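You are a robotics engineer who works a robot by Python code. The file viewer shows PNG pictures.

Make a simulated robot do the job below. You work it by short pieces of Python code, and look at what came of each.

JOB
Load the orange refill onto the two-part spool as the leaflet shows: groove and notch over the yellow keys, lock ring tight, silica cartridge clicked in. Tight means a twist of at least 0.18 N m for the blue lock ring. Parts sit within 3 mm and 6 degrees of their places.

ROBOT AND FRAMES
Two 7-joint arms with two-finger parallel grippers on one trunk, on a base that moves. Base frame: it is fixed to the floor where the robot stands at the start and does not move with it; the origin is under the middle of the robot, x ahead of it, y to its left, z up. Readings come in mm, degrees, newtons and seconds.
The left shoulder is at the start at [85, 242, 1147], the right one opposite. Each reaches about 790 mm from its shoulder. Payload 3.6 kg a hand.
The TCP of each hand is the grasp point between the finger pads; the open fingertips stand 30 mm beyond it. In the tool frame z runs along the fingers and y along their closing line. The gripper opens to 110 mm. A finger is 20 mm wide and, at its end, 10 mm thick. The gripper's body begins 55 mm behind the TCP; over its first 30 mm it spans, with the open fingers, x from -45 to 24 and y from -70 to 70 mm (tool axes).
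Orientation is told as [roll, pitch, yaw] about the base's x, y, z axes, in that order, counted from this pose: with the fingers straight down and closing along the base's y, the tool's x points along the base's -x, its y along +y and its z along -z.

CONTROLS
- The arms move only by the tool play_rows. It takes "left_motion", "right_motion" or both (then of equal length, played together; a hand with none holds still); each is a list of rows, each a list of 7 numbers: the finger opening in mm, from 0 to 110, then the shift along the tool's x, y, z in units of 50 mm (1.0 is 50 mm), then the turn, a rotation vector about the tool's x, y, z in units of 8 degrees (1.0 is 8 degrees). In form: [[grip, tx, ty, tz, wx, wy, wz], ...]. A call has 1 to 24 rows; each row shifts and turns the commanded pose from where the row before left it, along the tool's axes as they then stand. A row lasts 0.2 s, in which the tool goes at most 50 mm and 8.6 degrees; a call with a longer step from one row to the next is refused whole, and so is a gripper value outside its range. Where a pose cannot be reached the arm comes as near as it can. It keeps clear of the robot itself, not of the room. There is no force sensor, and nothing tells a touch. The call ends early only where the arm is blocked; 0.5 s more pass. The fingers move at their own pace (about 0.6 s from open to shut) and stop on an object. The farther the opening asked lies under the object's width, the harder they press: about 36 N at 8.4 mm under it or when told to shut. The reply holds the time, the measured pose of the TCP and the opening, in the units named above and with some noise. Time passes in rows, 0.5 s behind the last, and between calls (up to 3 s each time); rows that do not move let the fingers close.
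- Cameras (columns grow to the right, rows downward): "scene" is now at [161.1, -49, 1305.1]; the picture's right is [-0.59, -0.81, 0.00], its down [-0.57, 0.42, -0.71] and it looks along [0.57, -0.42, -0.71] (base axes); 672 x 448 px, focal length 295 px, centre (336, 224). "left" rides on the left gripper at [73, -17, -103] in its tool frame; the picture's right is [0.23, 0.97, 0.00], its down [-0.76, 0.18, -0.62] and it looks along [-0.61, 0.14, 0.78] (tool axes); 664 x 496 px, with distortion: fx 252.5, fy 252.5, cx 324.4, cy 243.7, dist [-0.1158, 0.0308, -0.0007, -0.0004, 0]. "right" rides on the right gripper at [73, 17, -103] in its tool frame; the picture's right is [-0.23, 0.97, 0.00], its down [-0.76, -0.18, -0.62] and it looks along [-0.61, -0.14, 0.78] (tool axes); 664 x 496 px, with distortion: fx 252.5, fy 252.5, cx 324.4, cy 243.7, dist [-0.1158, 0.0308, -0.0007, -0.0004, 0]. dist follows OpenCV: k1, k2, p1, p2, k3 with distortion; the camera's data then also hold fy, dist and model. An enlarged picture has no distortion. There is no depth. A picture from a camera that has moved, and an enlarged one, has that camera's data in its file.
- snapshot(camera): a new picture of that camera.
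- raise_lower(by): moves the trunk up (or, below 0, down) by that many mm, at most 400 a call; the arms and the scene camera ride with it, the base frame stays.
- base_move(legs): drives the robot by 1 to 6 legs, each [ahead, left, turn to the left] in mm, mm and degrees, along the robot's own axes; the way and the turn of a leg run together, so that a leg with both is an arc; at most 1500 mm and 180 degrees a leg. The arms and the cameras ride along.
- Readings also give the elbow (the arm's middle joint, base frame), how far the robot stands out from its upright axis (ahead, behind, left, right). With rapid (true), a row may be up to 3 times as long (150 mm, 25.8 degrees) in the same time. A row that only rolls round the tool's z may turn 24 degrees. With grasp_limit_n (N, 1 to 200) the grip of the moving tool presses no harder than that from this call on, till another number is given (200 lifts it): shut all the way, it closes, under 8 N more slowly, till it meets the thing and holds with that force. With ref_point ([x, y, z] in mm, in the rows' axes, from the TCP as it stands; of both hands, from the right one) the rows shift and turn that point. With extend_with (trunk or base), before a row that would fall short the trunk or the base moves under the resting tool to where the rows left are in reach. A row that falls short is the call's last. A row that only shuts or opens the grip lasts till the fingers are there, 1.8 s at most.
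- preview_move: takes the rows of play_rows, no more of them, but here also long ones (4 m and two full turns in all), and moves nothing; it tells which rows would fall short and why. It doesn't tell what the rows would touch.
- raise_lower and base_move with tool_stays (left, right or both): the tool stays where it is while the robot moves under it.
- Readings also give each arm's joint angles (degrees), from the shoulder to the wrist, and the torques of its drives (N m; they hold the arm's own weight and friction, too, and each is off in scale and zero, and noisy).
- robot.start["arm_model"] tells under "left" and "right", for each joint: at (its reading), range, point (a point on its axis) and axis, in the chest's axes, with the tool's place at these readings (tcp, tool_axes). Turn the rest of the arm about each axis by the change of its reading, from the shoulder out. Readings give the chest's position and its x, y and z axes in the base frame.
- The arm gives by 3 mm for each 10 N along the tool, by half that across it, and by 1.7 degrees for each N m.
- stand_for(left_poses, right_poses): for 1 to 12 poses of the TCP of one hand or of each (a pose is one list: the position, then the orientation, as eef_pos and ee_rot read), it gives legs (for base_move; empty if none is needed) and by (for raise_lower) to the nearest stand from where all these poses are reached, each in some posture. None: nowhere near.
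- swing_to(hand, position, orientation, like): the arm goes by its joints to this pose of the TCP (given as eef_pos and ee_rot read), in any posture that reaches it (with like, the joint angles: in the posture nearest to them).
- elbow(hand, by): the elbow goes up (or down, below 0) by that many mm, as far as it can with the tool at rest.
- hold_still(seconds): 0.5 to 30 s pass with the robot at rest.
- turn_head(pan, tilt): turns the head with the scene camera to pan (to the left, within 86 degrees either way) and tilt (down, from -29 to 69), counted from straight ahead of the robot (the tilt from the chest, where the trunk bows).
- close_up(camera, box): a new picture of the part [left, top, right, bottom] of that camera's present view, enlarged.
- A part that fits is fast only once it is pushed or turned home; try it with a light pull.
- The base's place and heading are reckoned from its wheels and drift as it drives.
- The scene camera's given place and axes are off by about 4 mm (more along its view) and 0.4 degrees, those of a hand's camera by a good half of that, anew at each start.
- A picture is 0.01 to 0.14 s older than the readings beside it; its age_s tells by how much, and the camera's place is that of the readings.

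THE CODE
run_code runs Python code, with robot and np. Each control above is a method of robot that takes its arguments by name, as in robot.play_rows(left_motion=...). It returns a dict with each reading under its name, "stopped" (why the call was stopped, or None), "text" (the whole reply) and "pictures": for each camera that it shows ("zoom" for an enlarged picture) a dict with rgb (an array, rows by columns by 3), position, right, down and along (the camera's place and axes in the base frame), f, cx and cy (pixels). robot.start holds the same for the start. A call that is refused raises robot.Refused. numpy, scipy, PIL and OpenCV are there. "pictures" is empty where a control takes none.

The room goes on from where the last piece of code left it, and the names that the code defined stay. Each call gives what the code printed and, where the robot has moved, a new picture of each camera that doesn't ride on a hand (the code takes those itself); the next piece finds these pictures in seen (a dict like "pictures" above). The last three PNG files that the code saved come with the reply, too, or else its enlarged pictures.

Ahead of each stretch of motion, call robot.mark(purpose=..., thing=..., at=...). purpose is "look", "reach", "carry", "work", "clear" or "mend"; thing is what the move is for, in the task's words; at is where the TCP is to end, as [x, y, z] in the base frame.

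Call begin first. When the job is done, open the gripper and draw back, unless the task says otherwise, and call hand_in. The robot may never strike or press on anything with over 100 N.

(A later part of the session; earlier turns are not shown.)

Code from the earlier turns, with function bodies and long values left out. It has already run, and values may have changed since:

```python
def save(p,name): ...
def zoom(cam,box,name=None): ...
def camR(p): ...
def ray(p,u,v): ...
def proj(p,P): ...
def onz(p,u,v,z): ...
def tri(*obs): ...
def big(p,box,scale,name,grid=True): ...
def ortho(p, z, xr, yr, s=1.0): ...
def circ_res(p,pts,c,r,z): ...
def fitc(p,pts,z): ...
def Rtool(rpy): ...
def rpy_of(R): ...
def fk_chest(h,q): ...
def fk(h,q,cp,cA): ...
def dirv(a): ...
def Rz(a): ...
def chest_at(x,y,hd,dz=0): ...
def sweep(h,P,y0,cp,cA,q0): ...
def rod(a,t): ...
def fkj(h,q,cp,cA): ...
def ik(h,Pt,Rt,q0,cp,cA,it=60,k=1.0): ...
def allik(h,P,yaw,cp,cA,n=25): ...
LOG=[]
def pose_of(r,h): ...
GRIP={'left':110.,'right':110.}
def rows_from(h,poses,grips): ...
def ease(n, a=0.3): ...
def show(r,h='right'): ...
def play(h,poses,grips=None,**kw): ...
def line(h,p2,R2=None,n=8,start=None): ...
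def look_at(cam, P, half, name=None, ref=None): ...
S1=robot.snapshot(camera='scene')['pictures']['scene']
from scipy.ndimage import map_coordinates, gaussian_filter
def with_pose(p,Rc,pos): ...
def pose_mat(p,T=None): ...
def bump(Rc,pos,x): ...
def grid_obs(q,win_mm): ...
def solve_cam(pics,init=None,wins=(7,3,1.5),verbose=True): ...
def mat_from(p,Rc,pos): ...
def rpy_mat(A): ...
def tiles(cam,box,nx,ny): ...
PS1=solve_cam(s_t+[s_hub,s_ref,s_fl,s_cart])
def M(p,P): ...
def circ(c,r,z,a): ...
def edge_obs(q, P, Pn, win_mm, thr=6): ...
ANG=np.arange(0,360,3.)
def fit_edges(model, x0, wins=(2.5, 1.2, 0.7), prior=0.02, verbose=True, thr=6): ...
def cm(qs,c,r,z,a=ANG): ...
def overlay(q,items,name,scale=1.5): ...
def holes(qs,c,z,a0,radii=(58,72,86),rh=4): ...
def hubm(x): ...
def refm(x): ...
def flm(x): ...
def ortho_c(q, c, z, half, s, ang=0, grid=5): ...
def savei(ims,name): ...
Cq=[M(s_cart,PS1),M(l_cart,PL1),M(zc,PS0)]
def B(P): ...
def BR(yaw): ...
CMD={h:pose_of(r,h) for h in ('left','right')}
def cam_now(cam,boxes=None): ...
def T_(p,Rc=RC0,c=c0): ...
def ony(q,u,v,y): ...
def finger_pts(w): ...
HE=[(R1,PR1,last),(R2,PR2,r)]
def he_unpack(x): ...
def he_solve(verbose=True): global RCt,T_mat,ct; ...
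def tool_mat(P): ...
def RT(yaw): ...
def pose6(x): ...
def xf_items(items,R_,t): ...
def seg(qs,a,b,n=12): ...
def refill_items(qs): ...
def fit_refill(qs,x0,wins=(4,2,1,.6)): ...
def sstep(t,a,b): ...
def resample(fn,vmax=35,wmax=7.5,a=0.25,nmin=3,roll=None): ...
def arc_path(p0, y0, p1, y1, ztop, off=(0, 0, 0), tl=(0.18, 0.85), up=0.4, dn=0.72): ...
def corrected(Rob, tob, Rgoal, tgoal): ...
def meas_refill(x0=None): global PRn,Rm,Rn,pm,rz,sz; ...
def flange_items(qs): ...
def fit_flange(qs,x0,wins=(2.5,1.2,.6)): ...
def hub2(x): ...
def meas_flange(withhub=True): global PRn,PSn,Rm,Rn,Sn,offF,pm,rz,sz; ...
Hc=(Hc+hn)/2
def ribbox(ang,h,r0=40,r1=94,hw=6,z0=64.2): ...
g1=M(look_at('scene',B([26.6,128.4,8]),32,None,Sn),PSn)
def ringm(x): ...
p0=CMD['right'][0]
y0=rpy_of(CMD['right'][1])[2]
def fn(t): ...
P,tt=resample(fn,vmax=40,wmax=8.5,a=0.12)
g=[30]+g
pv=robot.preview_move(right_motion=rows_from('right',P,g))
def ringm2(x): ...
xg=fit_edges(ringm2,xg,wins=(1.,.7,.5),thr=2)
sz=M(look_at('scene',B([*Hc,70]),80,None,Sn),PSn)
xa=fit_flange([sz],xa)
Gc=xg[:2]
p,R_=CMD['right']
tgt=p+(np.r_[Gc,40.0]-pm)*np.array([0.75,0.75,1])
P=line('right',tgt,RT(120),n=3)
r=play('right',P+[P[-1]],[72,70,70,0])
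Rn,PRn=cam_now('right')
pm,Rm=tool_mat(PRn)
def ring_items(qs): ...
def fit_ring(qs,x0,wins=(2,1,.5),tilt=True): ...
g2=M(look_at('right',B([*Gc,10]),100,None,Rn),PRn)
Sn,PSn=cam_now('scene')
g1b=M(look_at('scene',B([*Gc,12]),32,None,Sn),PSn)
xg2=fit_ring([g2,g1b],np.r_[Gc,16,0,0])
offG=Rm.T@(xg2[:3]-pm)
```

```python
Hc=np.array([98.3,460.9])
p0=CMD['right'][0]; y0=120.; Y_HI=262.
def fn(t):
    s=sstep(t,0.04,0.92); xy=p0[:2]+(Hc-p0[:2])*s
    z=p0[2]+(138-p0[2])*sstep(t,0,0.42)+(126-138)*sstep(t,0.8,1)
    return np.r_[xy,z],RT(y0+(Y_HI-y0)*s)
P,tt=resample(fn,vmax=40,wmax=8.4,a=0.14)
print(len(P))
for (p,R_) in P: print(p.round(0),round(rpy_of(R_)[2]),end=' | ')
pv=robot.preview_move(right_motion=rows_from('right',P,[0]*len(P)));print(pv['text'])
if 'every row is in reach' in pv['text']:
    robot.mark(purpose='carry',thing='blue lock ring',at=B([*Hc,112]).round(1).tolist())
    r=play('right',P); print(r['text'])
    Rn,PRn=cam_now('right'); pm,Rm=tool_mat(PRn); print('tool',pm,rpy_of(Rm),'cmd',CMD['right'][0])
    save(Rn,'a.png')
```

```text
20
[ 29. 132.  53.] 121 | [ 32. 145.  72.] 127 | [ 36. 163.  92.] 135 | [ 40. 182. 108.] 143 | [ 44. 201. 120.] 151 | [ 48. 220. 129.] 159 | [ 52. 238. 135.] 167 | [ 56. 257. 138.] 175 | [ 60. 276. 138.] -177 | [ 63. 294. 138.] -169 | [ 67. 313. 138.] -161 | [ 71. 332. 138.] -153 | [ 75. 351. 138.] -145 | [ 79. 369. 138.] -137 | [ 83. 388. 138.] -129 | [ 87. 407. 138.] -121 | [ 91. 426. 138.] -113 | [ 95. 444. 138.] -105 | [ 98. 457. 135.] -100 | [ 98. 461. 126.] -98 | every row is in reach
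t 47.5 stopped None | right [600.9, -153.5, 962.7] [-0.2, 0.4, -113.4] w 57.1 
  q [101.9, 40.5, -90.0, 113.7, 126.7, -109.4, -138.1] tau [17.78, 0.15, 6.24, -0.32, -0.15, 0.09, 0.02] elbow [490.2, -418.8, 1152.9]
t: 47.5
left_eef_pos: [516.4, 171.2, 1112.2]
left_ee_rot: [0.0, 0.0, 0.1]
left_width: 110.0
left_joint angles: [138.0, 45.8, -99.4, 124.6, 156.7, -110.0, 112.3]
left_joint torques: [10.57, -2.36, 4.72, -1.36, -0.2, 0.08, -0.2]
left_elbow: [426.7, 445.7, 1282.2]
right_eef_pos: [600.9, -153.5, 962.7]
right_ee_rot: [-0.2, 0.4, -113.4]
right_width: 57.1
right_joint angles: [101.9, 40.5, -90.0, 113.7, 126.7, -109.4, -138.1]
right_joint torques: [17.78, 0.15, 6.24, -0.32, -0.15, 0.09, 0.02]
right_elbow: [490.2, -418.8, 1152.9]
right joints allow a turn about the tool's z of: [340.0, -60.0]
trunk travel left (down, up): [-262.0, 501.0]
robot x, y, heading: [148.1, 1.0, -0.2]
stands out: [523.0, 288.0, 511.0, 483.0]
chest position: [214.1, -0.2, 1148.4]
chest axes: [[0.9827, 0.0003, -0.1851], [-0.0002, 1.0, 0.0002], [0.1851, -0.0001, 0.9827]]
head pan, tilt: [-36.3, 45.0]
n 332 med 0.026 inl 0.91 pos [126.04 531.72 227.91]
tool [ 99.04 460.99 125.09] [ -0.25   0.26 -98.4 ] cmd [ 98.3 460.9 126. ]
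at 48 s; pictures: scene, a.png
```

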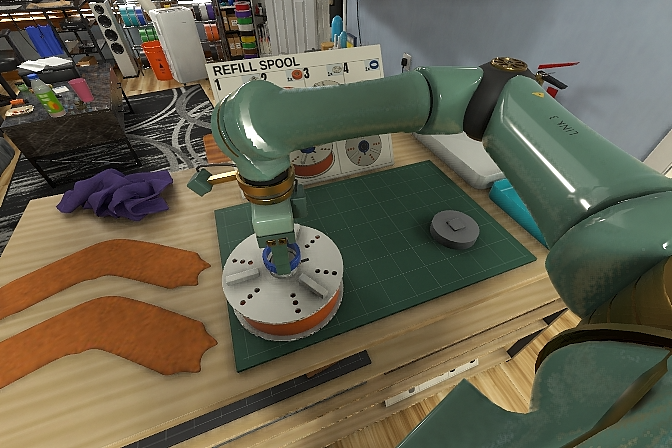

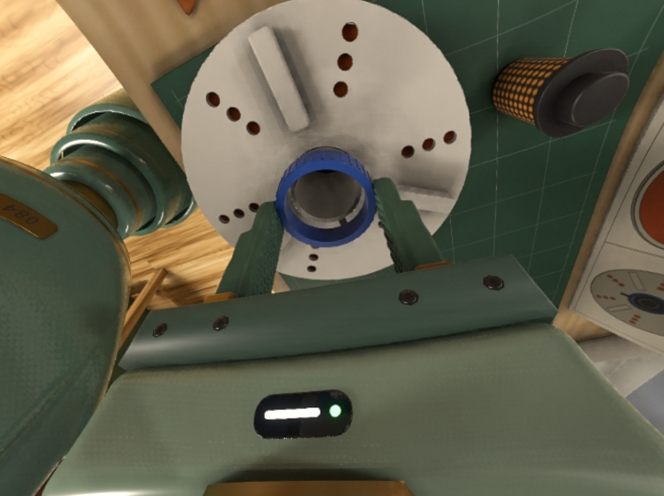

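```python
HE.append((Rn,PRn,r))
def meas_ring(name=None,ztop=None):
    global pm,Rm,Rn,PRn,Sn,PSn,xa,gz,gs,xgr
    Rn,PRn=cam_now('right'); pm,Rm=tool_mat(PRn); print('tool',pm,rpy_of(Rm),'cmd',CMD['right'][0],rpy_of(CMD['right'][1]))
    Sn,PSn=cam_now('scene')
    fz=M(zoom('right',[130,0,530,300]),PRn); sz=M(look_at('scene',B([*Hc,70]),80,None,Sn),PSn)
    print('flange',end=' '); xa=fit_flange([fz,sz],xa)
    gz=M(look_at('right',B([*Hc,85]),85,None,Rn),PRn); gs=M(look_at('scene',B([*Hc,80]),32,None,Sn),PSn)
    x0=np.r_[pm+Rm@offG,0,0]
    if ztop is not None: x0[:3]=[*Hc,ztop]
    print('ring',end=' '); xgr=fit_ring([gz,gs],x0); print('in tool',Rm.T@(xgr[:3]-pm))
    if name:
        it=[m[1] for m in xf_items(ring_items([0]),*pose6(xgr))]
        savei([overlay(gz,it,None,1)[:448],overlay(gs,it,None,1)],name)
meas_ring('a.png')
cz=M(look_at('right',B([262,460,50]),85,'b.png',Rn),PRn)
hn=fit_edges(lambda x:cm([gz],x[:2],19.9,80.05),Hc,wins=(1.2,.7,.5),thr=2)
```

```text
n 350 med 0.022 inl 0.91 pos [126.01 531.67 228.01]
tool [ 99.01 460.95 125.17] [ -0.26   0.27 -98.39] cmd [ 98.3 460.9 126. ] [  0.   0. -98.]
n 1174 med 0.025 inl 0.99 pos [-209.58  487.25  466.03]
flange n 698 med 0.07 [ 98.71 462.13  63.85   0.06  -0.04 -89.79]
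ring n 333 med 0.061 [ 98.72 461.23 100.89   0.52   0.04]
in tool [ 0.11 -0.22 24.29]
n 80 med 0.021 [ 98.49 460.99]
at 48 s; pictures: a.png, b.png
```

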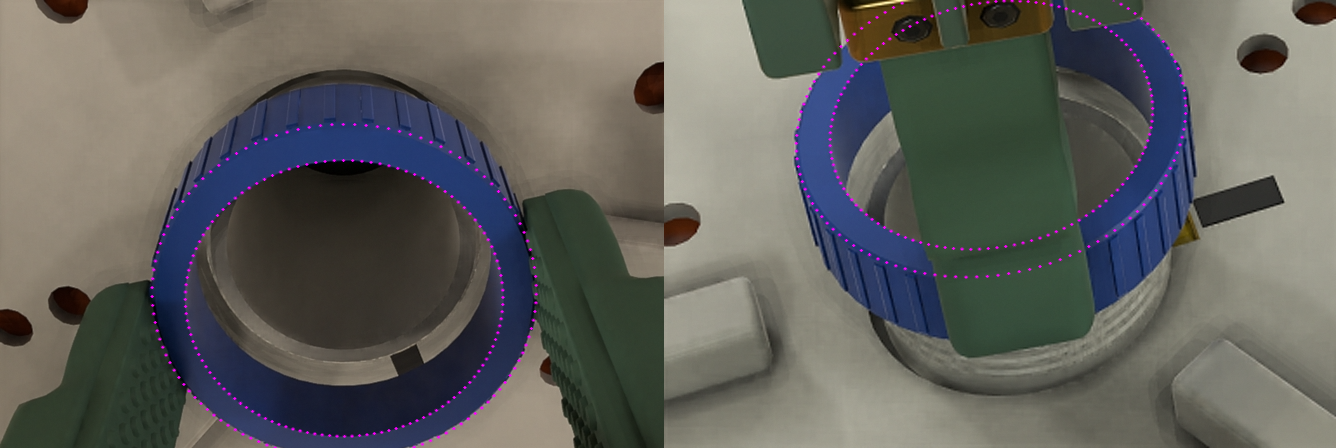

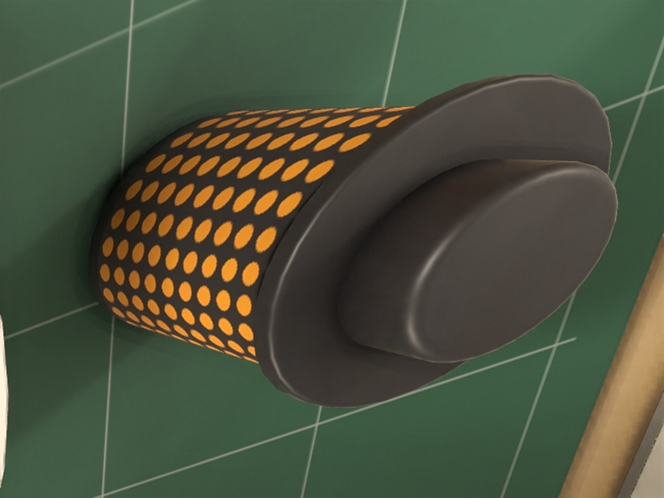

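```python
p,R_=CMD['right']
r=play('right',[(p-[0,0,d],R_) for d in (3,7,10,11.5)])
meas_ring('a.png')
```

```text
t 48.5 stopped None | right [602.4, -153.9, 952.1] [-0.2, 0.3, -113.4] w 57.1 
  q [100.4, 40.5, -90.2, 113.7, 124.8, -108.7, -138.4] tau [17.93, -0.77, 6.18, -0.18, -0.14, 0.1, 0.01] elbow [490.8, -424.8, 1143.6]
n 289 med 0.018 inl 0.97 pos [125.96 532.08 217.71]
tool [ 98.97 461.43 114.82] [ -0.21   0.3  -98.45] cmd [ 98.3 460.9 114.5] [  0.   0. -98.]
n 1164 med 0.025 inl 0.99 pos [-209.69  487.3   466.06]
flange n 655 med 0.076 [ 98.7  462.09  63.86   0.07  -0.03 -89.78]
ring n 338 med 0.074 [ 98.7  461.76  90.53   0.5   -0.04]
in tool [ 0.16 -0.23 24.3 ]
at 49 s; pictures: scene, a.png
```

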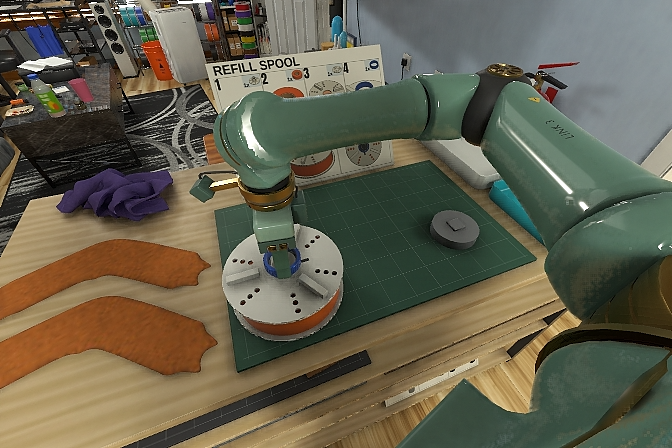

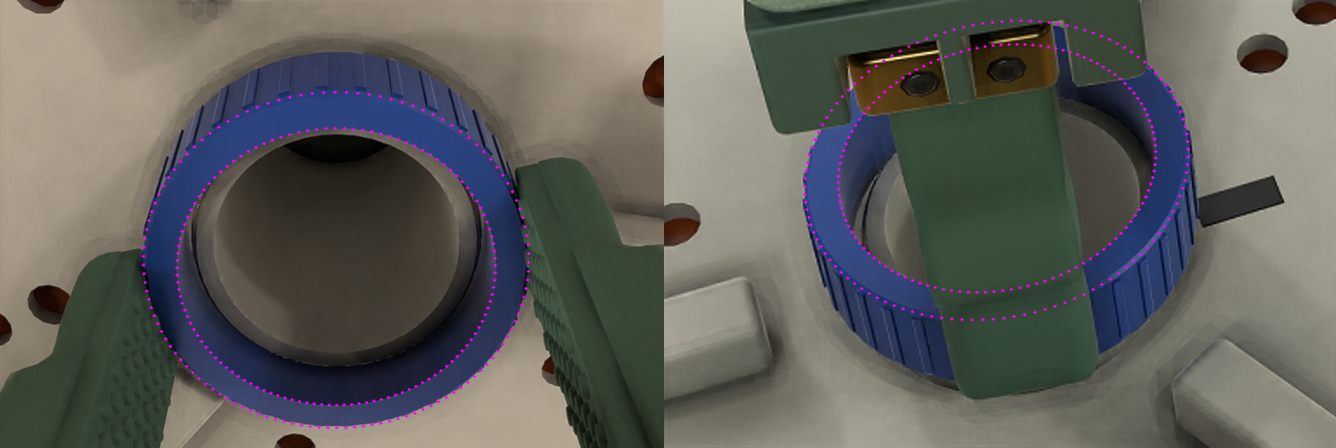

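```python
p,R_=CMD['right']
r=play('right',[(p+[-0.1,-0.5,-d],R_) for d in (2,4.5,6)])
meas_ring('a.png')
```

```text
t 49.3 stopped None | right [600.7, -154.6, 946.4] [-0.1, 0.3, -113.4] w 57.1 
  q [99.7, 40.6, -90.2, 113.9, 123.8, -108.4, -138.6] tau [15.72, 0.07, 5.47, -0.72, -0.12, 0.1, -0.06] elbow [484.9, -423.3, 1139.2]
n 296 med 0.02 inl 0.97 pos [125.16 531.15 212.77]
tool [ 98.38 460.37 109.92] [ -0.09   0.25 -98.44] cmd [ 98.2 460.4 108.5] [  0.   0. -98.]
n 1170 med 0.025 inl 0.98 pos [-209.94  487.36  466.13]
flange n 639 med 0.076 [ 98.55 461.94  63.79   0.08  -0.03 -89.69]
ring n 334 med 0.078 [ 98.22 460.73  85.61  -0.06  -0.13]
in tool [ 0.22 -0.18 24.31]
at 49 s; pictures: scene, a.png
```

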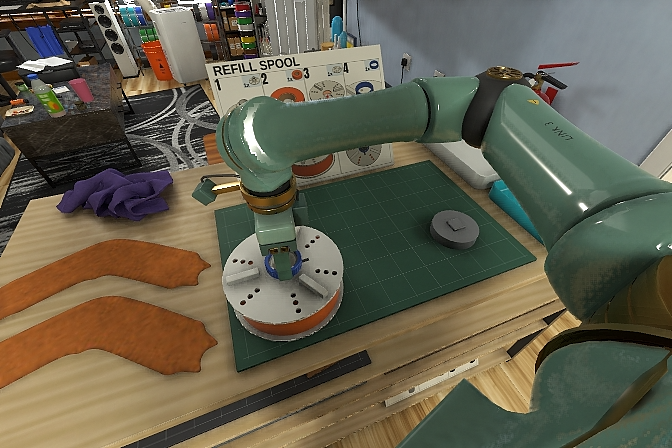

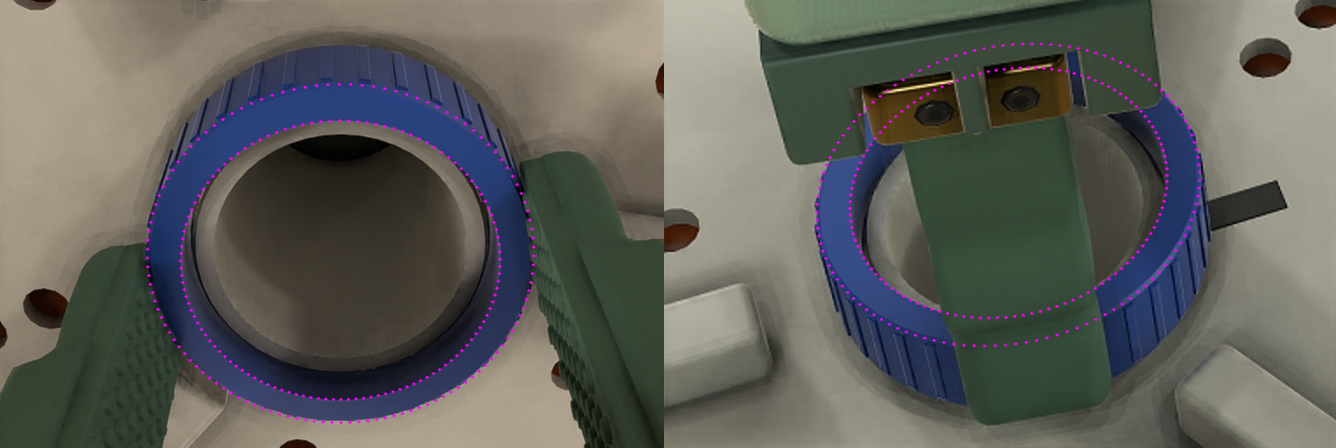

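```python
YAW=Y_HI
def turn(deg,dz,n=None,dxy=(0,0),grip=None,**kw):
    global YAW
    p,R_=CMD['right']; n=n or int(np.ceil(abs(deg)/7.0))+1
    P=[(p+np.r_[np.array(dxy)*s,dz*s],Rz(-deg*s)@R_) for s in ease(n,0.15)]
    YAW-=deg; return play('right',P,grip,**kw)
robot.mark(purpose='work',thing='blue lock ring',at=B([*Hc,106]).round(1).tolist())
r=turn(100,-1.0)
meas_ring('a.png')
```

```text
t 52.8 stopped None | right [601.2, -153.3, 945.8] [-0.1, -0.1, 147.0] w 57.1 
  q [112.2, 38.9, -106.1, 113.6, 123.0, -93.6, -46.1] tau [15.87, -2.0, 4.48, -1.39, -0.25, 0.15, 0.01] elbow [489.1, -415.8, 1190.1]
n 97 med 0.017 inl 0.99 pos [164.43 423.09 212.02]
tool [ 97.85 460.4  109.64] [ -0.2   -0.1  163.06] cmd [ 98.2 460.4 107.5] [  0.   0. 162.]
n 1115 med 0.026 inl 0.98 pos [-211.56  486.92  468.84]
flange n 644 med 0.073 [ 98.43 461.84  64.07   0.03   0.02 -89.69]
ring n 401 med 0.11 [ 97.96 460.74  85.05  -0.     0.04]
in tool [ 0.05 -0.27 24.6 ]
at 53 s; pictures: scene, a.png
```

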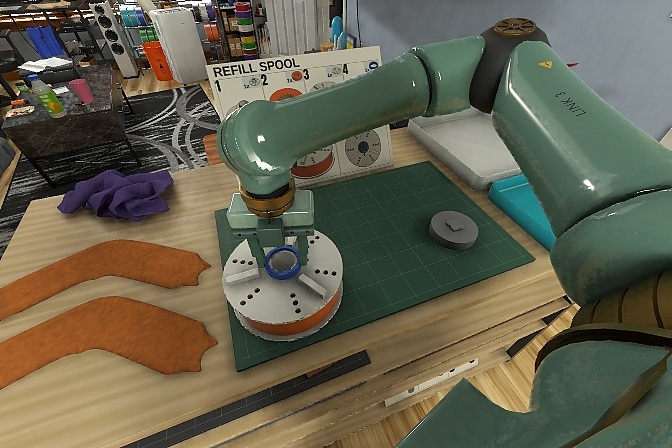

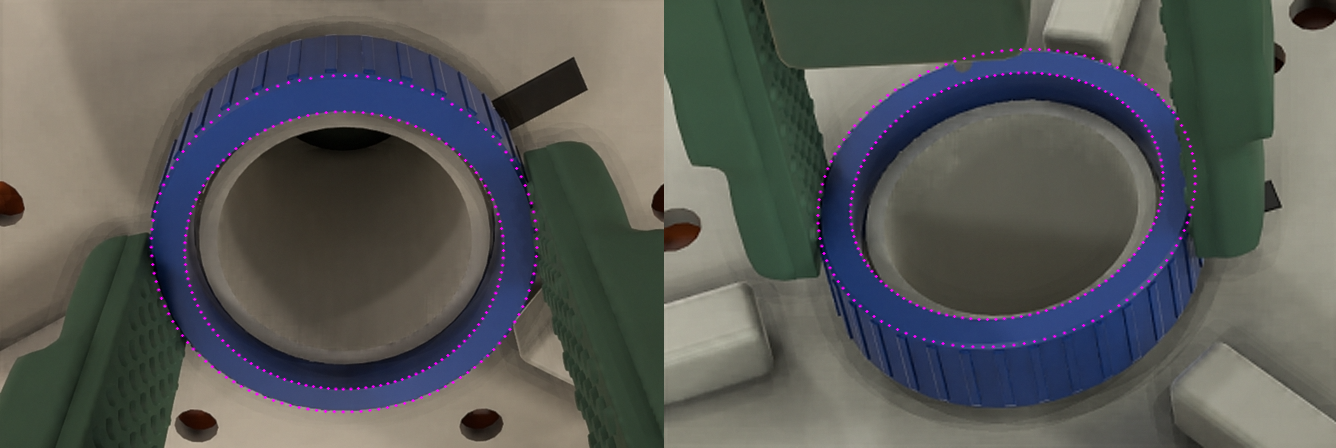

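```python
def spin(deg,dz0=0,dz1=0,step=17.,grip=None,pre=(),post=(),**kw):
    # pure rolls about the tool's z (positive = clockwise from above); the slow first and last rows carry the height change
    global YAW
    sg=np.sign(deg); mid=abs(deg)-12; n=int(np.ceil(mid/step)); g=GRIP['right'] if grip is None else grip
    rows=[[float(x),0,0,0,0,0,0] for x in pre]
    rows+=[[g,0,0,-dz0/50,0,0,sg*6/8]]+[[g,0,0,0,0,0,sg*mid/n/8]]*n+[[g,0,0,-dz1/50,0,0,sg*6/8]]
    rows+=[[float(x),0,0,0,0,0,0] for x in post]
    rows=[[float(v) for v in x] for x in rows]
    r=robot.play_rows(right_motion=rows,**kw)
    p,R_=CMD['right']; CMD['right']=(p+[0,0,dz0+dz1],Rz(-deg)@R_); YAW-=deg; GRIP['right']=rows[-1][0]; LOG.append(r); show(r); return r
r=spin(216,0,-0.3)
print([l for l in r['text'].split('\n') if 'allow' in l])
meas_ring('a.png'); print('gap',xgr[2]-xa[2]-16)
```

```text
t 55.9 stopped None | right [601.7, -154.2, 944.4] [0.0, 0.1, -69.1] w 56.8 
  q [133.5, 28.8, -133.2, 113.7, 128.0, -66.9, 155.4] tau [17.07, -2.76, 4.81, -1.79, 0.1, 0.38, 0.03] elbow [479.5, -373.2, 1286.0]
["right joints allow a turn about the tool's z of: [30.0, -360.0]"]
n 141 med 0.066 inl 0.92 pos [ 66.96 529.83 210.95]
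tool [ 97.95 460.71 108.15] [  0.05   0.18 -53.77] cmd [ 98.2 460.4 107.2] [  0.   0. -54.]
n 1120 med 0.024 inl 0.98 pos [-210.3   487.08  467.29]
flange n 563 med 0.078 [ 97.93 462.    64.64  -0.11  -0.   -89.72]
ring n 333 med 0.102 [ 97.63 460.73  83.73   0.06   0.1 ]
in tool [ 0.13 -0.27 24.42]
gap 3.091663004197443
at 56 s; pictures: scene, a.png
```

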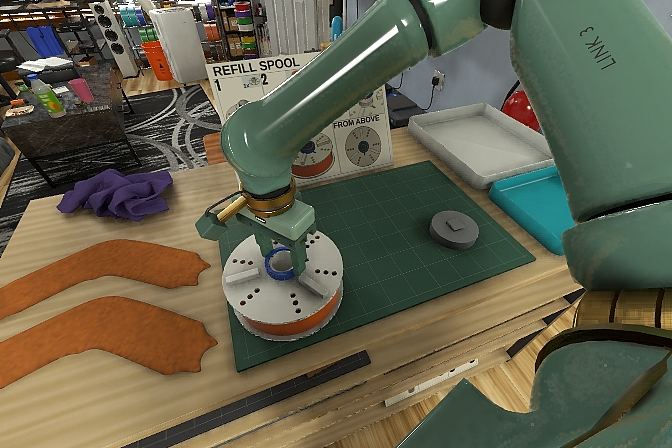

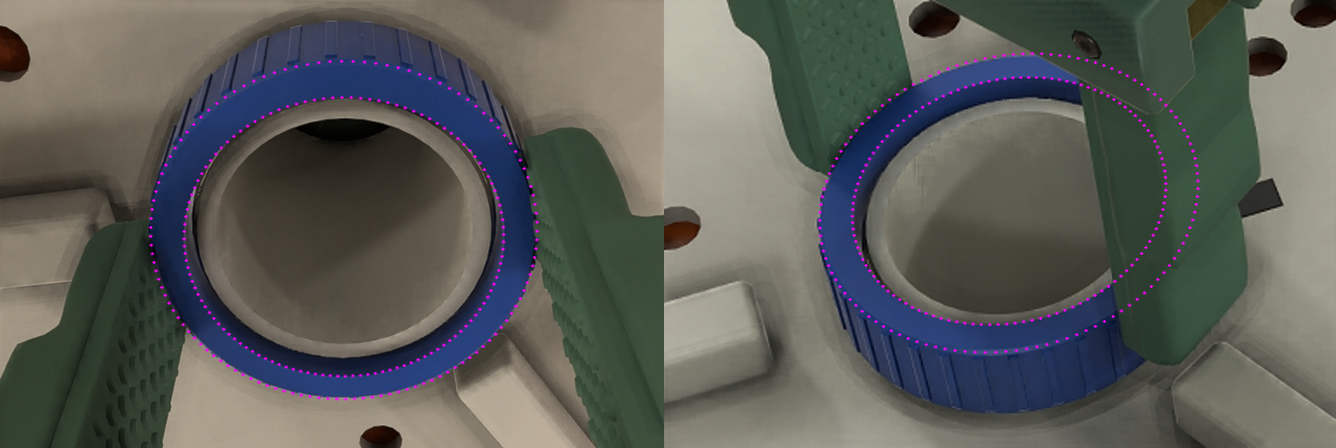

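```python
r=spin(-290,2.2,0,step=22,grip=69,pre=(69,))
meas_ring('a.png',ztop=83.3); print('gap',xgr[2]-xa[2]-16,'tips over flange',pm[2]-30-xa[2])
```

```text
t 59.7 stopped None | right [601.5, -153.9, 946.1] [-0.2, -0.1, -139.2] w 68.9 
  q [93.4, 40.0, -82.9, 113.5, 124.8, -115.8, -109.3] tau [18.12, -0.71, 6.12, -0.1, -0.06, -0.01, -0.03] elbow [488.3, -420.9, 1118.3]
n 454 med 0.026 inl 0.97 pos [154.18 513.23 211.87]
tool [ 98.56 461.01 109.47] [  -0.19   -0.08 -124.49] cmd [ 98.2 460.4 109.4] [   0.    0. -124.]
n 1138 med 0.026 inl 0.99 pos [-210.18  487.24  467.32]
flange n 596 med 0.074 [ 98.42 461.97  64.09  -0.01   0.01 -89.69]
ring n 332 med 0.118 [ 97.93 460.56  83.25   0.78  -0.26]
in tool [-0.69 -0.17 26.22]
gap 3.1647317255210226 tips over flange 15.383797691366311
at 60 s; pictures: scene, a.png
```

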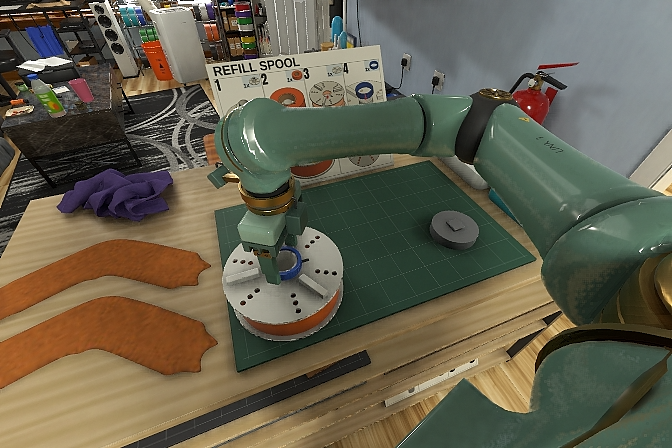

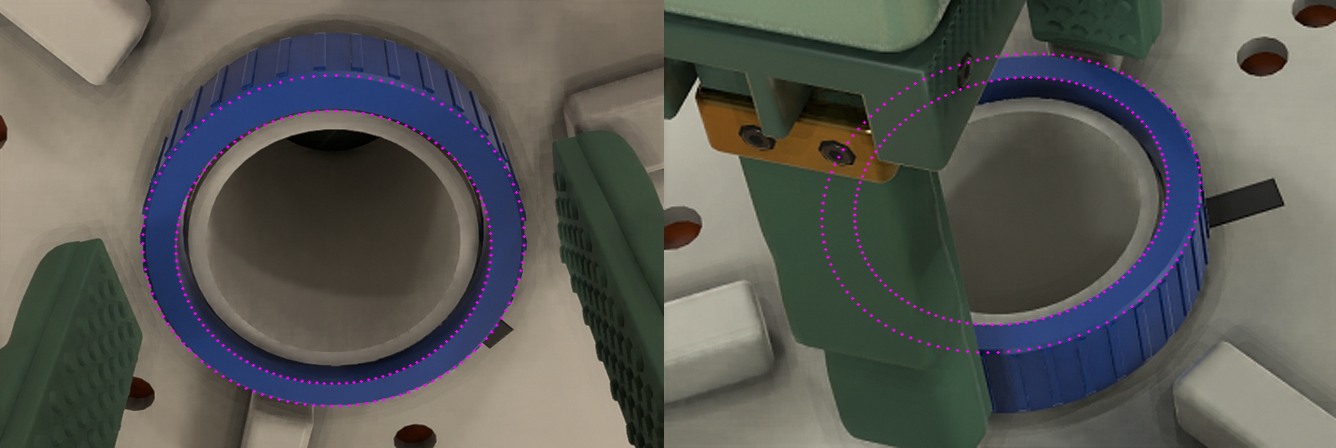

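```python
r=spin(280,-1.2,-1.1,step=17,grip=0,pre=(0,))
meas_ring('a.png',ztop=81); print('gap',xgr[2]-xa[2]-16,'tips over flange',pm[2]-30-xa[2])
```

```text
t 64.1 stopped None | right [600.6, -153.2, 944.8] [-0.2, 0.2, -59.2] w 57.7 
  q [130.5, 30.6, -129.7, 113.3, 126.8, -70.7, 147.7] tau [17.91, -1.24, 5.03, -2.77, -0.08, 0.08, -0.06] elbow [486.1, -380.7, 1272.7]
n 171 med 0.033 inl 0.89 pos [ 56.14 523.99 210.02]
tool [ 98.26 461.   107.24] [ -0.17   0.21 -43.85] cmd [ 98.2 460.4 107.1] [  0.   0. -44.]
n 1100 med 0.023 inl 0.98 pos [-211.14  486.87  468.48]
flange n 596 med 0.074 [ 98.29 461.94  64.16  -0.     0.04 -89.66]
ring n 348 med 0.113 [ 98.52 460.54  80.73   0.25   1.23]
in tool [-0.6  -0.07 26.51]
gap 0.5722837623164452 tips over flange 13.08558346036591
at 64 s; pictures: scene, a.png
```

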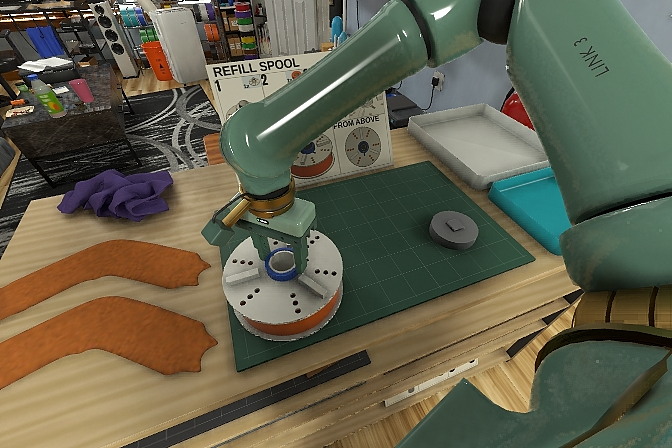

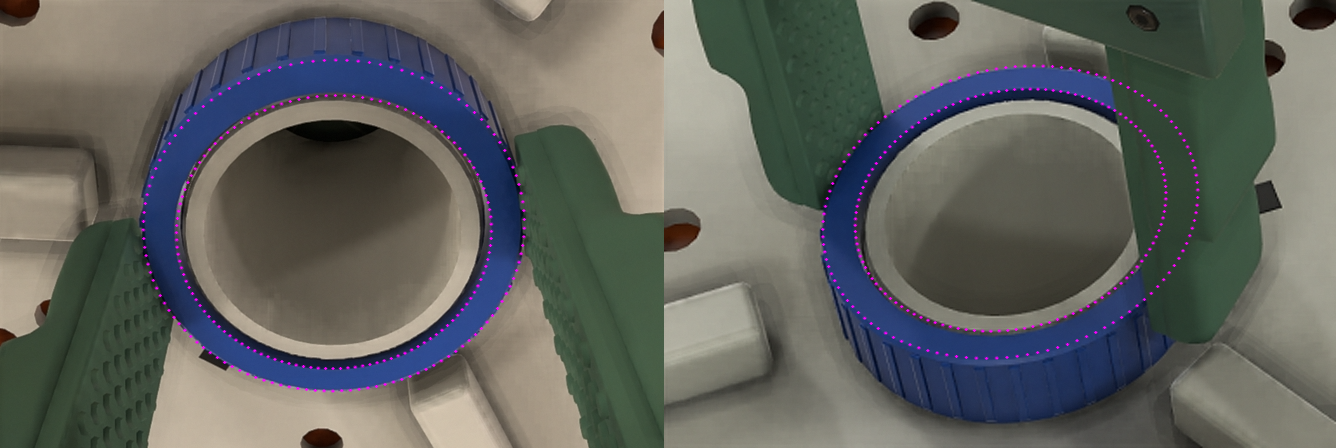

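```python
r=spin(-165,0.6,0,step=22,grip=69,pre=(69,))
meas_ring('a.png',ztop=80.8); print('gap',xgr[2]-xa[2]-16,'tips over flange',pm[2]-30-xa[2])
def knurl(q,c,z,r_=29.2,a0=0,span=55):
    # phase of the knurl on the side that faces the camera
    ad=np.degrees(np.arctan2(q['position'][1]-c[1],q['position'][0]-c[0])); a=np.arange(ad-span,ad+span,0.1)
    g=np.asarray(q['rgb']).astype(float).sum(2); rows=[]
    for zz in np.arange(z-13,z-3,0.5):
        uv=proj(q,circ(c,r_,zz,a)); rows.append(map_coordinates(g,[uv[:,1],uv[:,0]],order=1))
    pr=np.mean(rows,0); return a,pr-gaussian_filter(pr,40)
a,pr=knurl(gz,xgr[:2],xgr[2])
print([(n,round(abs(np.sum(pr*np.exp(1j*np.radians(a)*n)))/len(a),2)) for n in (20,24,28,30,32,36,40,48,56,60,64,72)])
```

```text
t 66.7 stopped None | right [600.3, -152.9, 944.8] [-0.1, -0.1, 105.9] w 68.8 
  q [107.5, 39.7, -100.8, 113.7, 122.5, -98.4, -2.5] tau [17.32, -0.39, 5.84, -0.67, -0.16, 0.0, 0.0] elbow [488.2, -418.1, 1173.2]
n 99 med 0.026 inl 0.96 pos [121.51 388.08 209.25]
tool [ 97.88 460.65 106.88] [ -0.03  -0.13 120.14] cmd [ 98.2 460.4 107.7] [  0.   0. 121.]
n 1151 med 0.027 inl 0.98 pos [-210.88  486.78  468.52]
flange n 583 med 0.077 [ 98.39 461.88  63.99   0.05  -0.05 -88.77]
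ring n 339 med 0.133 [ 98.18 460.92  81.14  -1.2    1.3 ]
in tool [-0.03 -0.39 25.74]
gap 1.1477380330040532 tips over flange 12.887391006572237
[(20, np.float64(3.27)), (24, np.float64(5.19)), (28, np.float64(7.5)), (30, np.float64(5.07)), (32, np.float64(11.83)), (36, np.float64(9.73)), (40, np.float64(4.0)), (48, np.float64(1.96)), (56, np.float64(3.13)), (60, np.float64(2.57)), (64, np.float64(3.58)), (72, np.float64(4.99))]
at 67 s; pictures: scene, a.png
```

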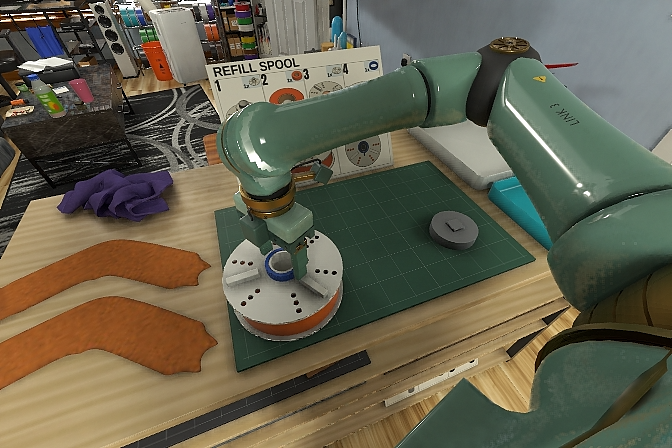

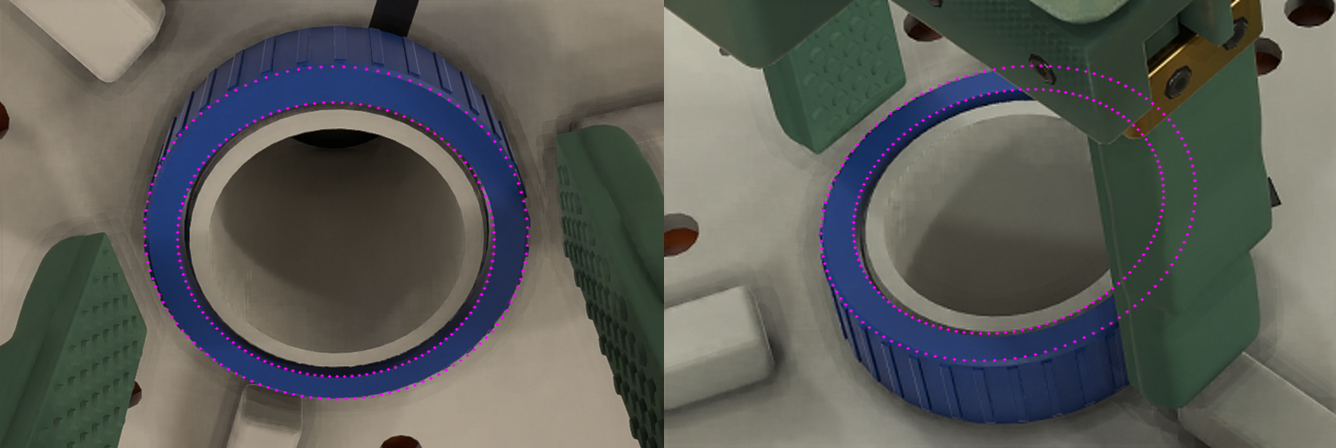

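```python
p,R_=CMD['right']
r=play('right',[(p+[0,0,0.8],R_)]*2,[63,0],grasp_limit_n=12)
def status(name=None):
    global xa,xgr,gz,gs
    s=robot.snapshot(camera='right')['pictures']['right']
    Sn,PSn=cam_now('scene'); sz=M(look_at('scene',B([*Hc,70]),80,None,Sn),PSn)
    xa=fit_flange([sz],xa)
    # hand camera pose from the flange's holes
    fz=zoom('right',[130,0,530,300]); gz0=zoom('right',[235,130,415,265])
    pc,Rc_=CMD['right']; Rq=RCt@Rc_.T; pq=pc+Rc_@ct
    xx=fit_edges(lambda x:xf_items(flange_items([M(fz,(Rq,pq))]),*pose6(x)),xa,wins=(3,1.5,.6),verbose=False)
    R1_,t1=pose6(xx); R2_,t2=pose6(xa); dR=R2_@R1_.T
    Pq=(Rq@dR.T,t2+dR@(pq-t1)); pm,Rm=tool_mat(Pq)
    gz=M(gz0,Pq); gs=M(look_at('scene',B([*Hc,80]),32,None,Sn),PSn)
    xgr=fit_ring([gz,gs],np.r_[xgr[:3],0,0],wins=(1,.7,.5),tilt=False)
    a,pr=knurl(gz,xgr[:2],xgr[2]); ph=np.degrees(np.angle(np.sum(pr*np.exp(1j*np.radians(a)*32))))/32
    print('flange yaw %.2f tool yaw %.2f cmd %.1f gap %.2f tips %.2f knurl %.2f'%(xa[5],rpy_of(Rm)[2],YAW,xgr[2]-xa[2]-16,pm[2]-30-xa[2],ph%11.25),'knurl in hand %.2f'%((ph-rpy_of(Rm)[2])%11.25))
    if name: savei([np.asarray(gz['rgb']).astype(np.uint8)[:448],np.asarray(gs['rgb']).astype(np.uint8)],name)
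status('a.png')
r=spin(70,0,-0.3,step=15)
status('b.png')
```

```text
t 68.1 stopped None | right [601.5, -153.7, 945.2] [0.2, -0.2, 105.6] w 56.5 
  q [107.7, 39.6, -100.8, 113.4, 122.9, -98.5, -2.4] tau [17.49, -1.01, 5.89, -1.49, -0.22, -0.05, -0.1] elbow [490.5, -421.3, 1175.4]
n 1153 med 0.027 inl 0.98 pos [-211.1   486.94  468.55]
n 312 med 0.086 [ 98.26 461.88  64.24   0.01   0.01 -88.73]
n 322 med 0.131 [ 97.8  460.81  81.14   0.     0.  ]
flange yaw -88.73 tool yaw 120.67 cmd 121.0 gap 0.90 tips 14.00 knurl 4.71 knurl in hand 7.79
t 69.7 stopped None | right [600.7, -153.3, 944.2] [0.1, -0.4, 35.4] w 56.5 
  q [118.4, 37.5, -113.2, 114.1, 123.4, -86.9, 62.7] tau [17.71, -0.84, 5.98, -0.5, 0.17, 0.06, -0.09] elbow [491.2, -410.3, 1212.4]
n 1100 med 0.026 inl 0.98 pos [-209.2   487.43  465.72]
n 320 med 0.092 [ 98.26 461.87  64.24  -0.01   0.   -88.75]
n 311 med 0.105 [ 97.87 460.91  80.67   0.     0.  ]
flange yaw -88.75 tool yaw 50.46 cmd 51.0 gap 0.43 tips 13.42 knurl 1.71 knurl in hand 7.50
at 70 s; pictures: scene, a.png, b.png
```

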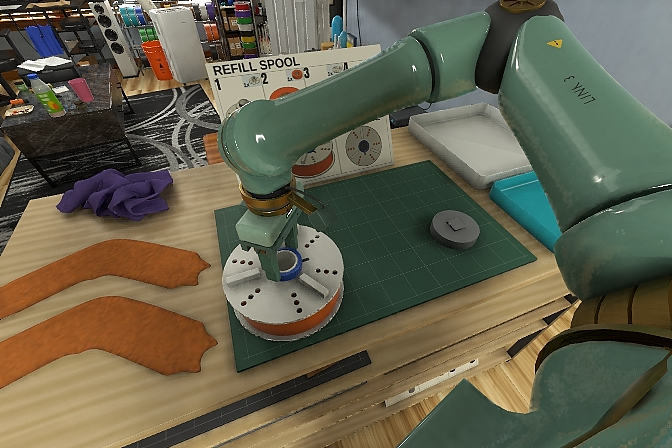

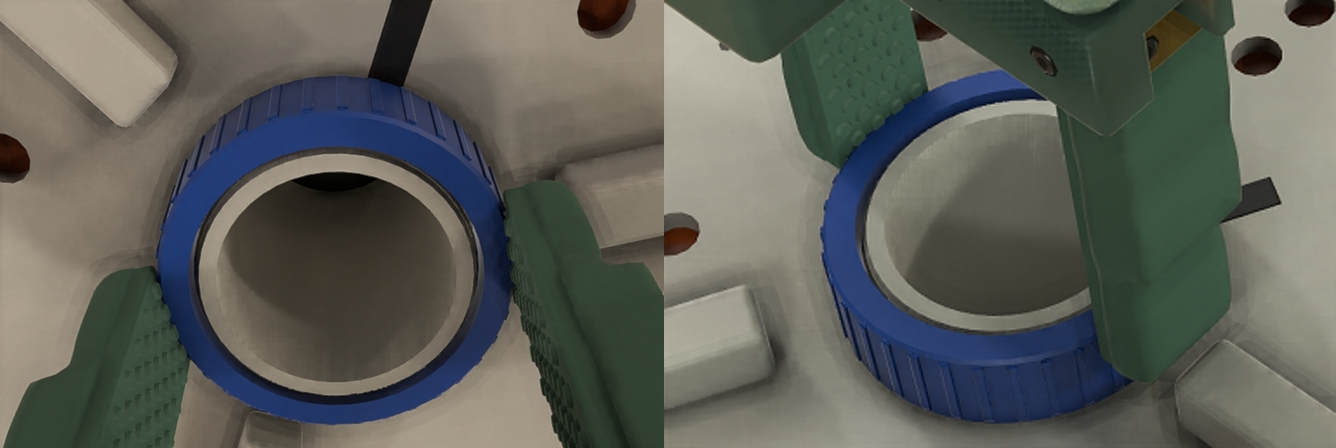

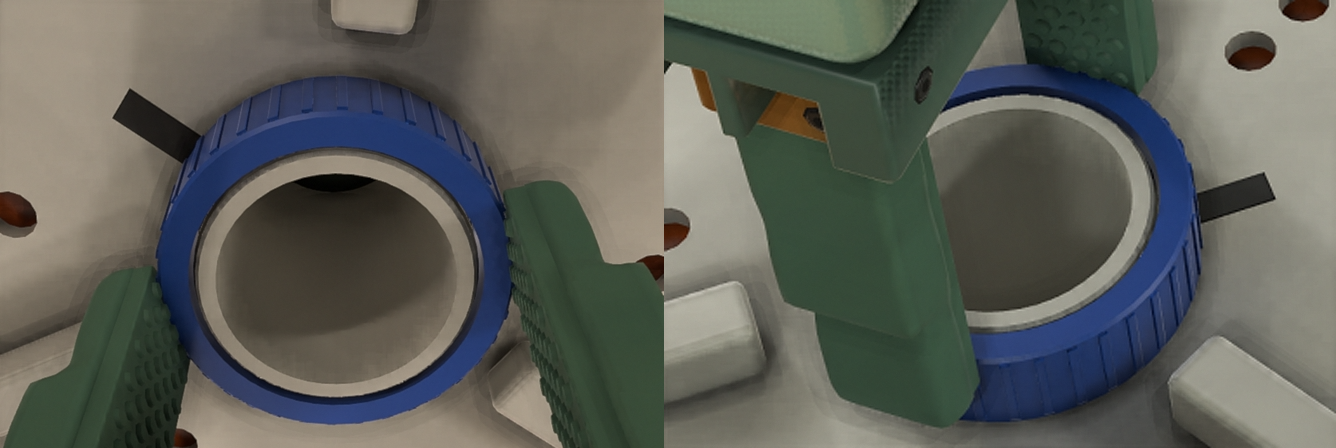

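```python
r=spin(36,0,-0.3,step=12)
status('a.png')
for i in range(4):
    if abs(r['right_joint torques'][6]+0.04)>0.2: break
    r=turn(10,-0.08,n=2)
    status('b.png')
    if xa[5]<-91.5: break
```

```text
t 71.1 stopped None | right [600.8, -153.5, 943.9] [0.3, 0.0, -0.4] w 56.7 
  q [123.0, 35.7, -119.0, 114.0, 124.1, -81.3, 95.3] tau [16.68, -1.31, 5.02, -0.73, 0.19, 0.08, -0.05] elbow [488.4, -401.7, 1234.5]
n 1103 med 0.027 inl 0.98 pos [-209.56  487.19  465.82]
n 342 med 0.089 [ 98.2  461.87  64.31  -0.03   0.   -88.74]
n 366 med 0.134 [ 99.21 460.91  78.87   0.     0.  ]
flange yaw -88.74 tool yaw 14.64 cmd 15.0 gap -1.43 tips 13.15 knurl 1.06 knurl in hand 8.92
t 71.8 stopped None | right [600.8, -153.5, 943.9] [0.3, -0.2, -10.6] w 56.6 
  q [124.4, 35.0, -120.8, 114.0, 124.4, -79.6, 104.6] tau [18.51, -3.03, 6.02, -1.38, 0.16, 0.44, 0.02] elbow [487.1, -399.3, 1239.3]
n 1097 med 0.027 inl 0.99 pos [-209.33  487.1   465.75]
n 304 med 0.086 [ 98.22 461.87  64.26  -0.01   0.01 -88.74]
n 372 med 0.15 [ 99.32 460.66  78.56   0.     0.  ]
flange yaw -88.74 tool yaw 5.22 cmd 5.0 gap -1.70 tips 13.09 knurl 3.62 knurl in hand 9.65
t 72.4 stopped None | right [600.7, -153.6, 943.8] [0.3, -0.1, -20.0] w 56.6 
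  q [125.7, 34.3, -122.4, 114.1, 124.6, -77.9, 113.3] tau [18.26, -3.1, 5.79, -1.58, 0.25, 0.46, 0.0] elbow [486.8, -397.1, 1245.0]
n 1107 med 0.027 inl 0.98 pos [-209.35  487.15  465.78]
n 313 med 0.091 [ 98.27 461.86  64.16   0.     0.   -88.75]
n 373 med 0.133 [ 99.42 460.59  78.29   0.     0.  ]
flange yaw -88.75 tool yaw -4.01 cmd -5.0 gap -1.87 tips 13.02 knurl 5.84 knurl in hand 9.85
t 73.2 stopped None | right [600.2, -153.2, 943.9] [0.2, 0.3, -29.7] w 57.2 
  q [126.9, 33.6, -124.1, 113.9, 125.4, -76.3, 121.7] tau [19.13, -1.93, 5.49, -2.57, -0.16, 0.25, 0.37] elbow [488.8, -392.7, 1251.6]
n 1096 med 0.027 inl 0.98 pos [-209.54  487.17  465.8 ]
n 313 med 0.093 [ 98.21 461.88  64.25  -0.03   0.   -88.75]
n 373 med 0.124 [ 99.13 460.55  78.54   0.     0.  ]
flange yaw -88.75 tool yaw -14.31 cmd -15.0 gap -1.71 tips 13.12 knurl 7.20 knurl in hand 10.26
at 73 s; pictures: scene, a.png, b.png
```

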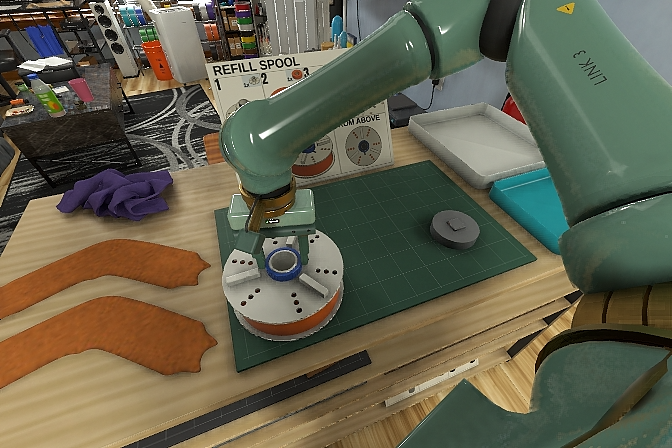

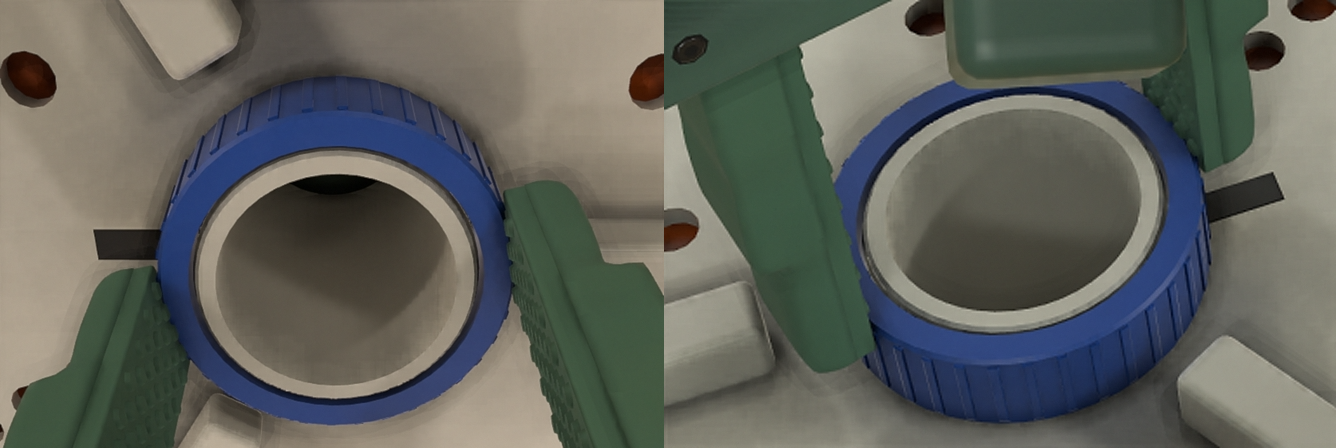

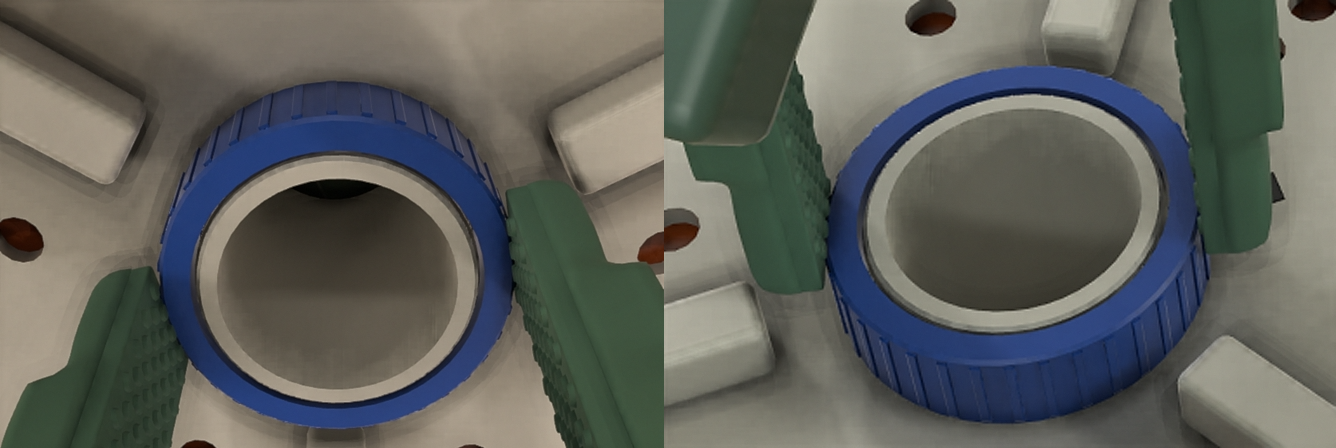

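```python
for i in range(3):
    r=robot.hold_still(seconds=0.5); print(r['right_joint torques'],r['right_width'],r['right_ee_rot'])
print([x['right_joint torques'][6] for x in LOG])
xgr[:3]=[97.9,460.8,80.2]
status('a.png')
```

```text
[18.53, -1.0, 5.8, -3.1, -0.14, 0.21, 0.35] 56.8 [0.2, 0.2, -29.8]
[18.76, -0.83, 5.68, -3.16, -0.19, 0.11, 0.32] 56.8 [0.2, 0.2, -29.8]
[18.79, -0.91, 5.71, -3.18, -0.21, 0.1, 0.32] 56.8 [0.2, 0.2, -29.8]
[0.01, -0.03, -0.06, -0.03, -0.08, 0.02, -0.07, -0.04, -0.03, 0.02, -0.04, -0.07, -0.06, 0.01, -0.05, -0.06, 0.03, -0.06, 0.02, 0.01, -0.06, 0.01, 0.03, -0.03, -0.06, 0.0, -0.1, -0.09, -0.05, 0.02, 0.0, 0.37]
n 1095 med 0.027 inl 0.99 pos [-209.72  487.33  465.82]
n 314 med 0.092 [ 98.25 461.88  64.2   -0.03   0.01 -88.76]
n 386 med 0.117 [ 98.1  460.76  79.68   0.     0.  ]
flange yaw -88.76 tool yaw -14.68 cmd -15.0 gap -0.52 tips 13.12 knurl 7.90 knurl in hand 0.08
at 75 s; pictures: scene, a.png
```

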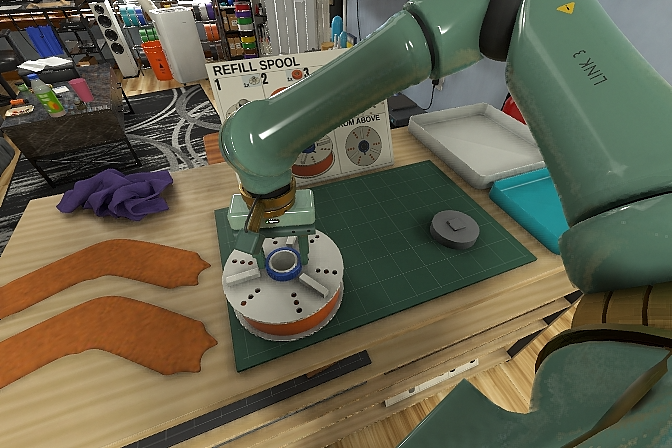

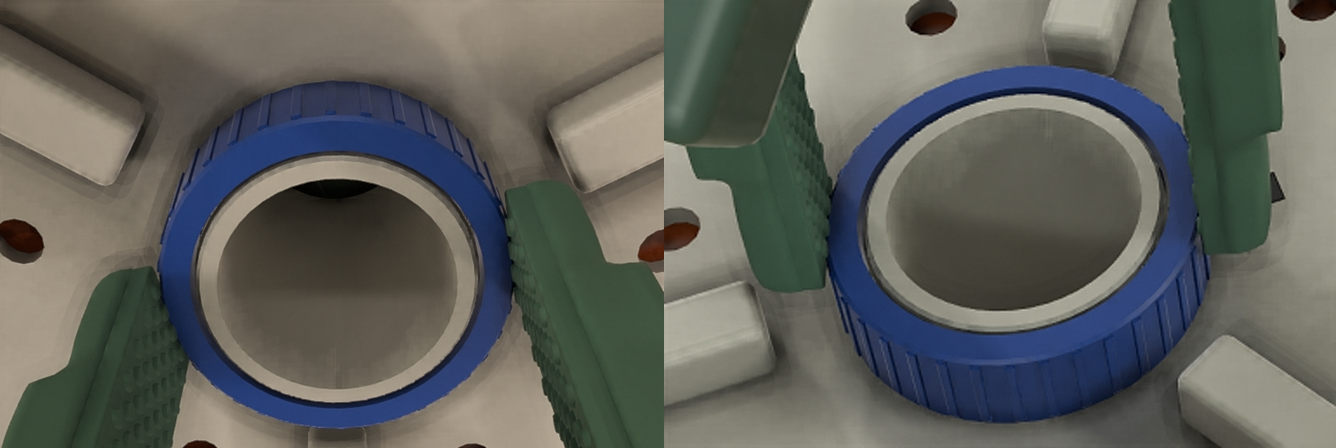

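```python
cs=M(look_at('scene',B([262,460,55]),30,None,S1),PS1) if False else None
Cq2=Cq+[cz]
def facing(q,c,span,back=False):
    ad=np.degrees(np.arctan2(q['position'][1]-c[1],q['position'][0]-c[0]))+180*back; return np.arange(ad-span,ad+span,3.)
def cartm(x):
    it=[]
    for q in Cq2:
        it+=cm([q],x[:2],x[2],0,facing(q,(262,460),70))+cm([q],x[:2],x[3],x[4],facing(q,(262,460),75))+cm([q],x[:2],x[3],x[5],facing(q,(262,460),85,True))+cm([q],x[:2],x[6],x[7],facing(q,(262,460),80,True))
    return it
xc=fit_edges(cartm,[262,460.2,18,22,62,66,12,78],wins=(1.5,1,.6),thr=2)
it=[circ(xc[:2],xc[2],0,ANG),circ(xc[:2],xc[3],xc[4],ANG),circ(xc[:2],xc[3],xc[5],ANG),circ(xc[:2],xc[6],xc[7],ANG),circ(xc[:2],xc[6],xc[5],ANG)]
overlay(cz,it,'a.png');overlay(Cq[1],it,'b.png');overlay(Cq[2],it,'c.png')
```

```text
n 643 med 0.106 [262.13 460.55  17.52  22.92  61.71  65.08  12.57  78.88]
at 75 s; pictures: a.png, b.png, c.png
```

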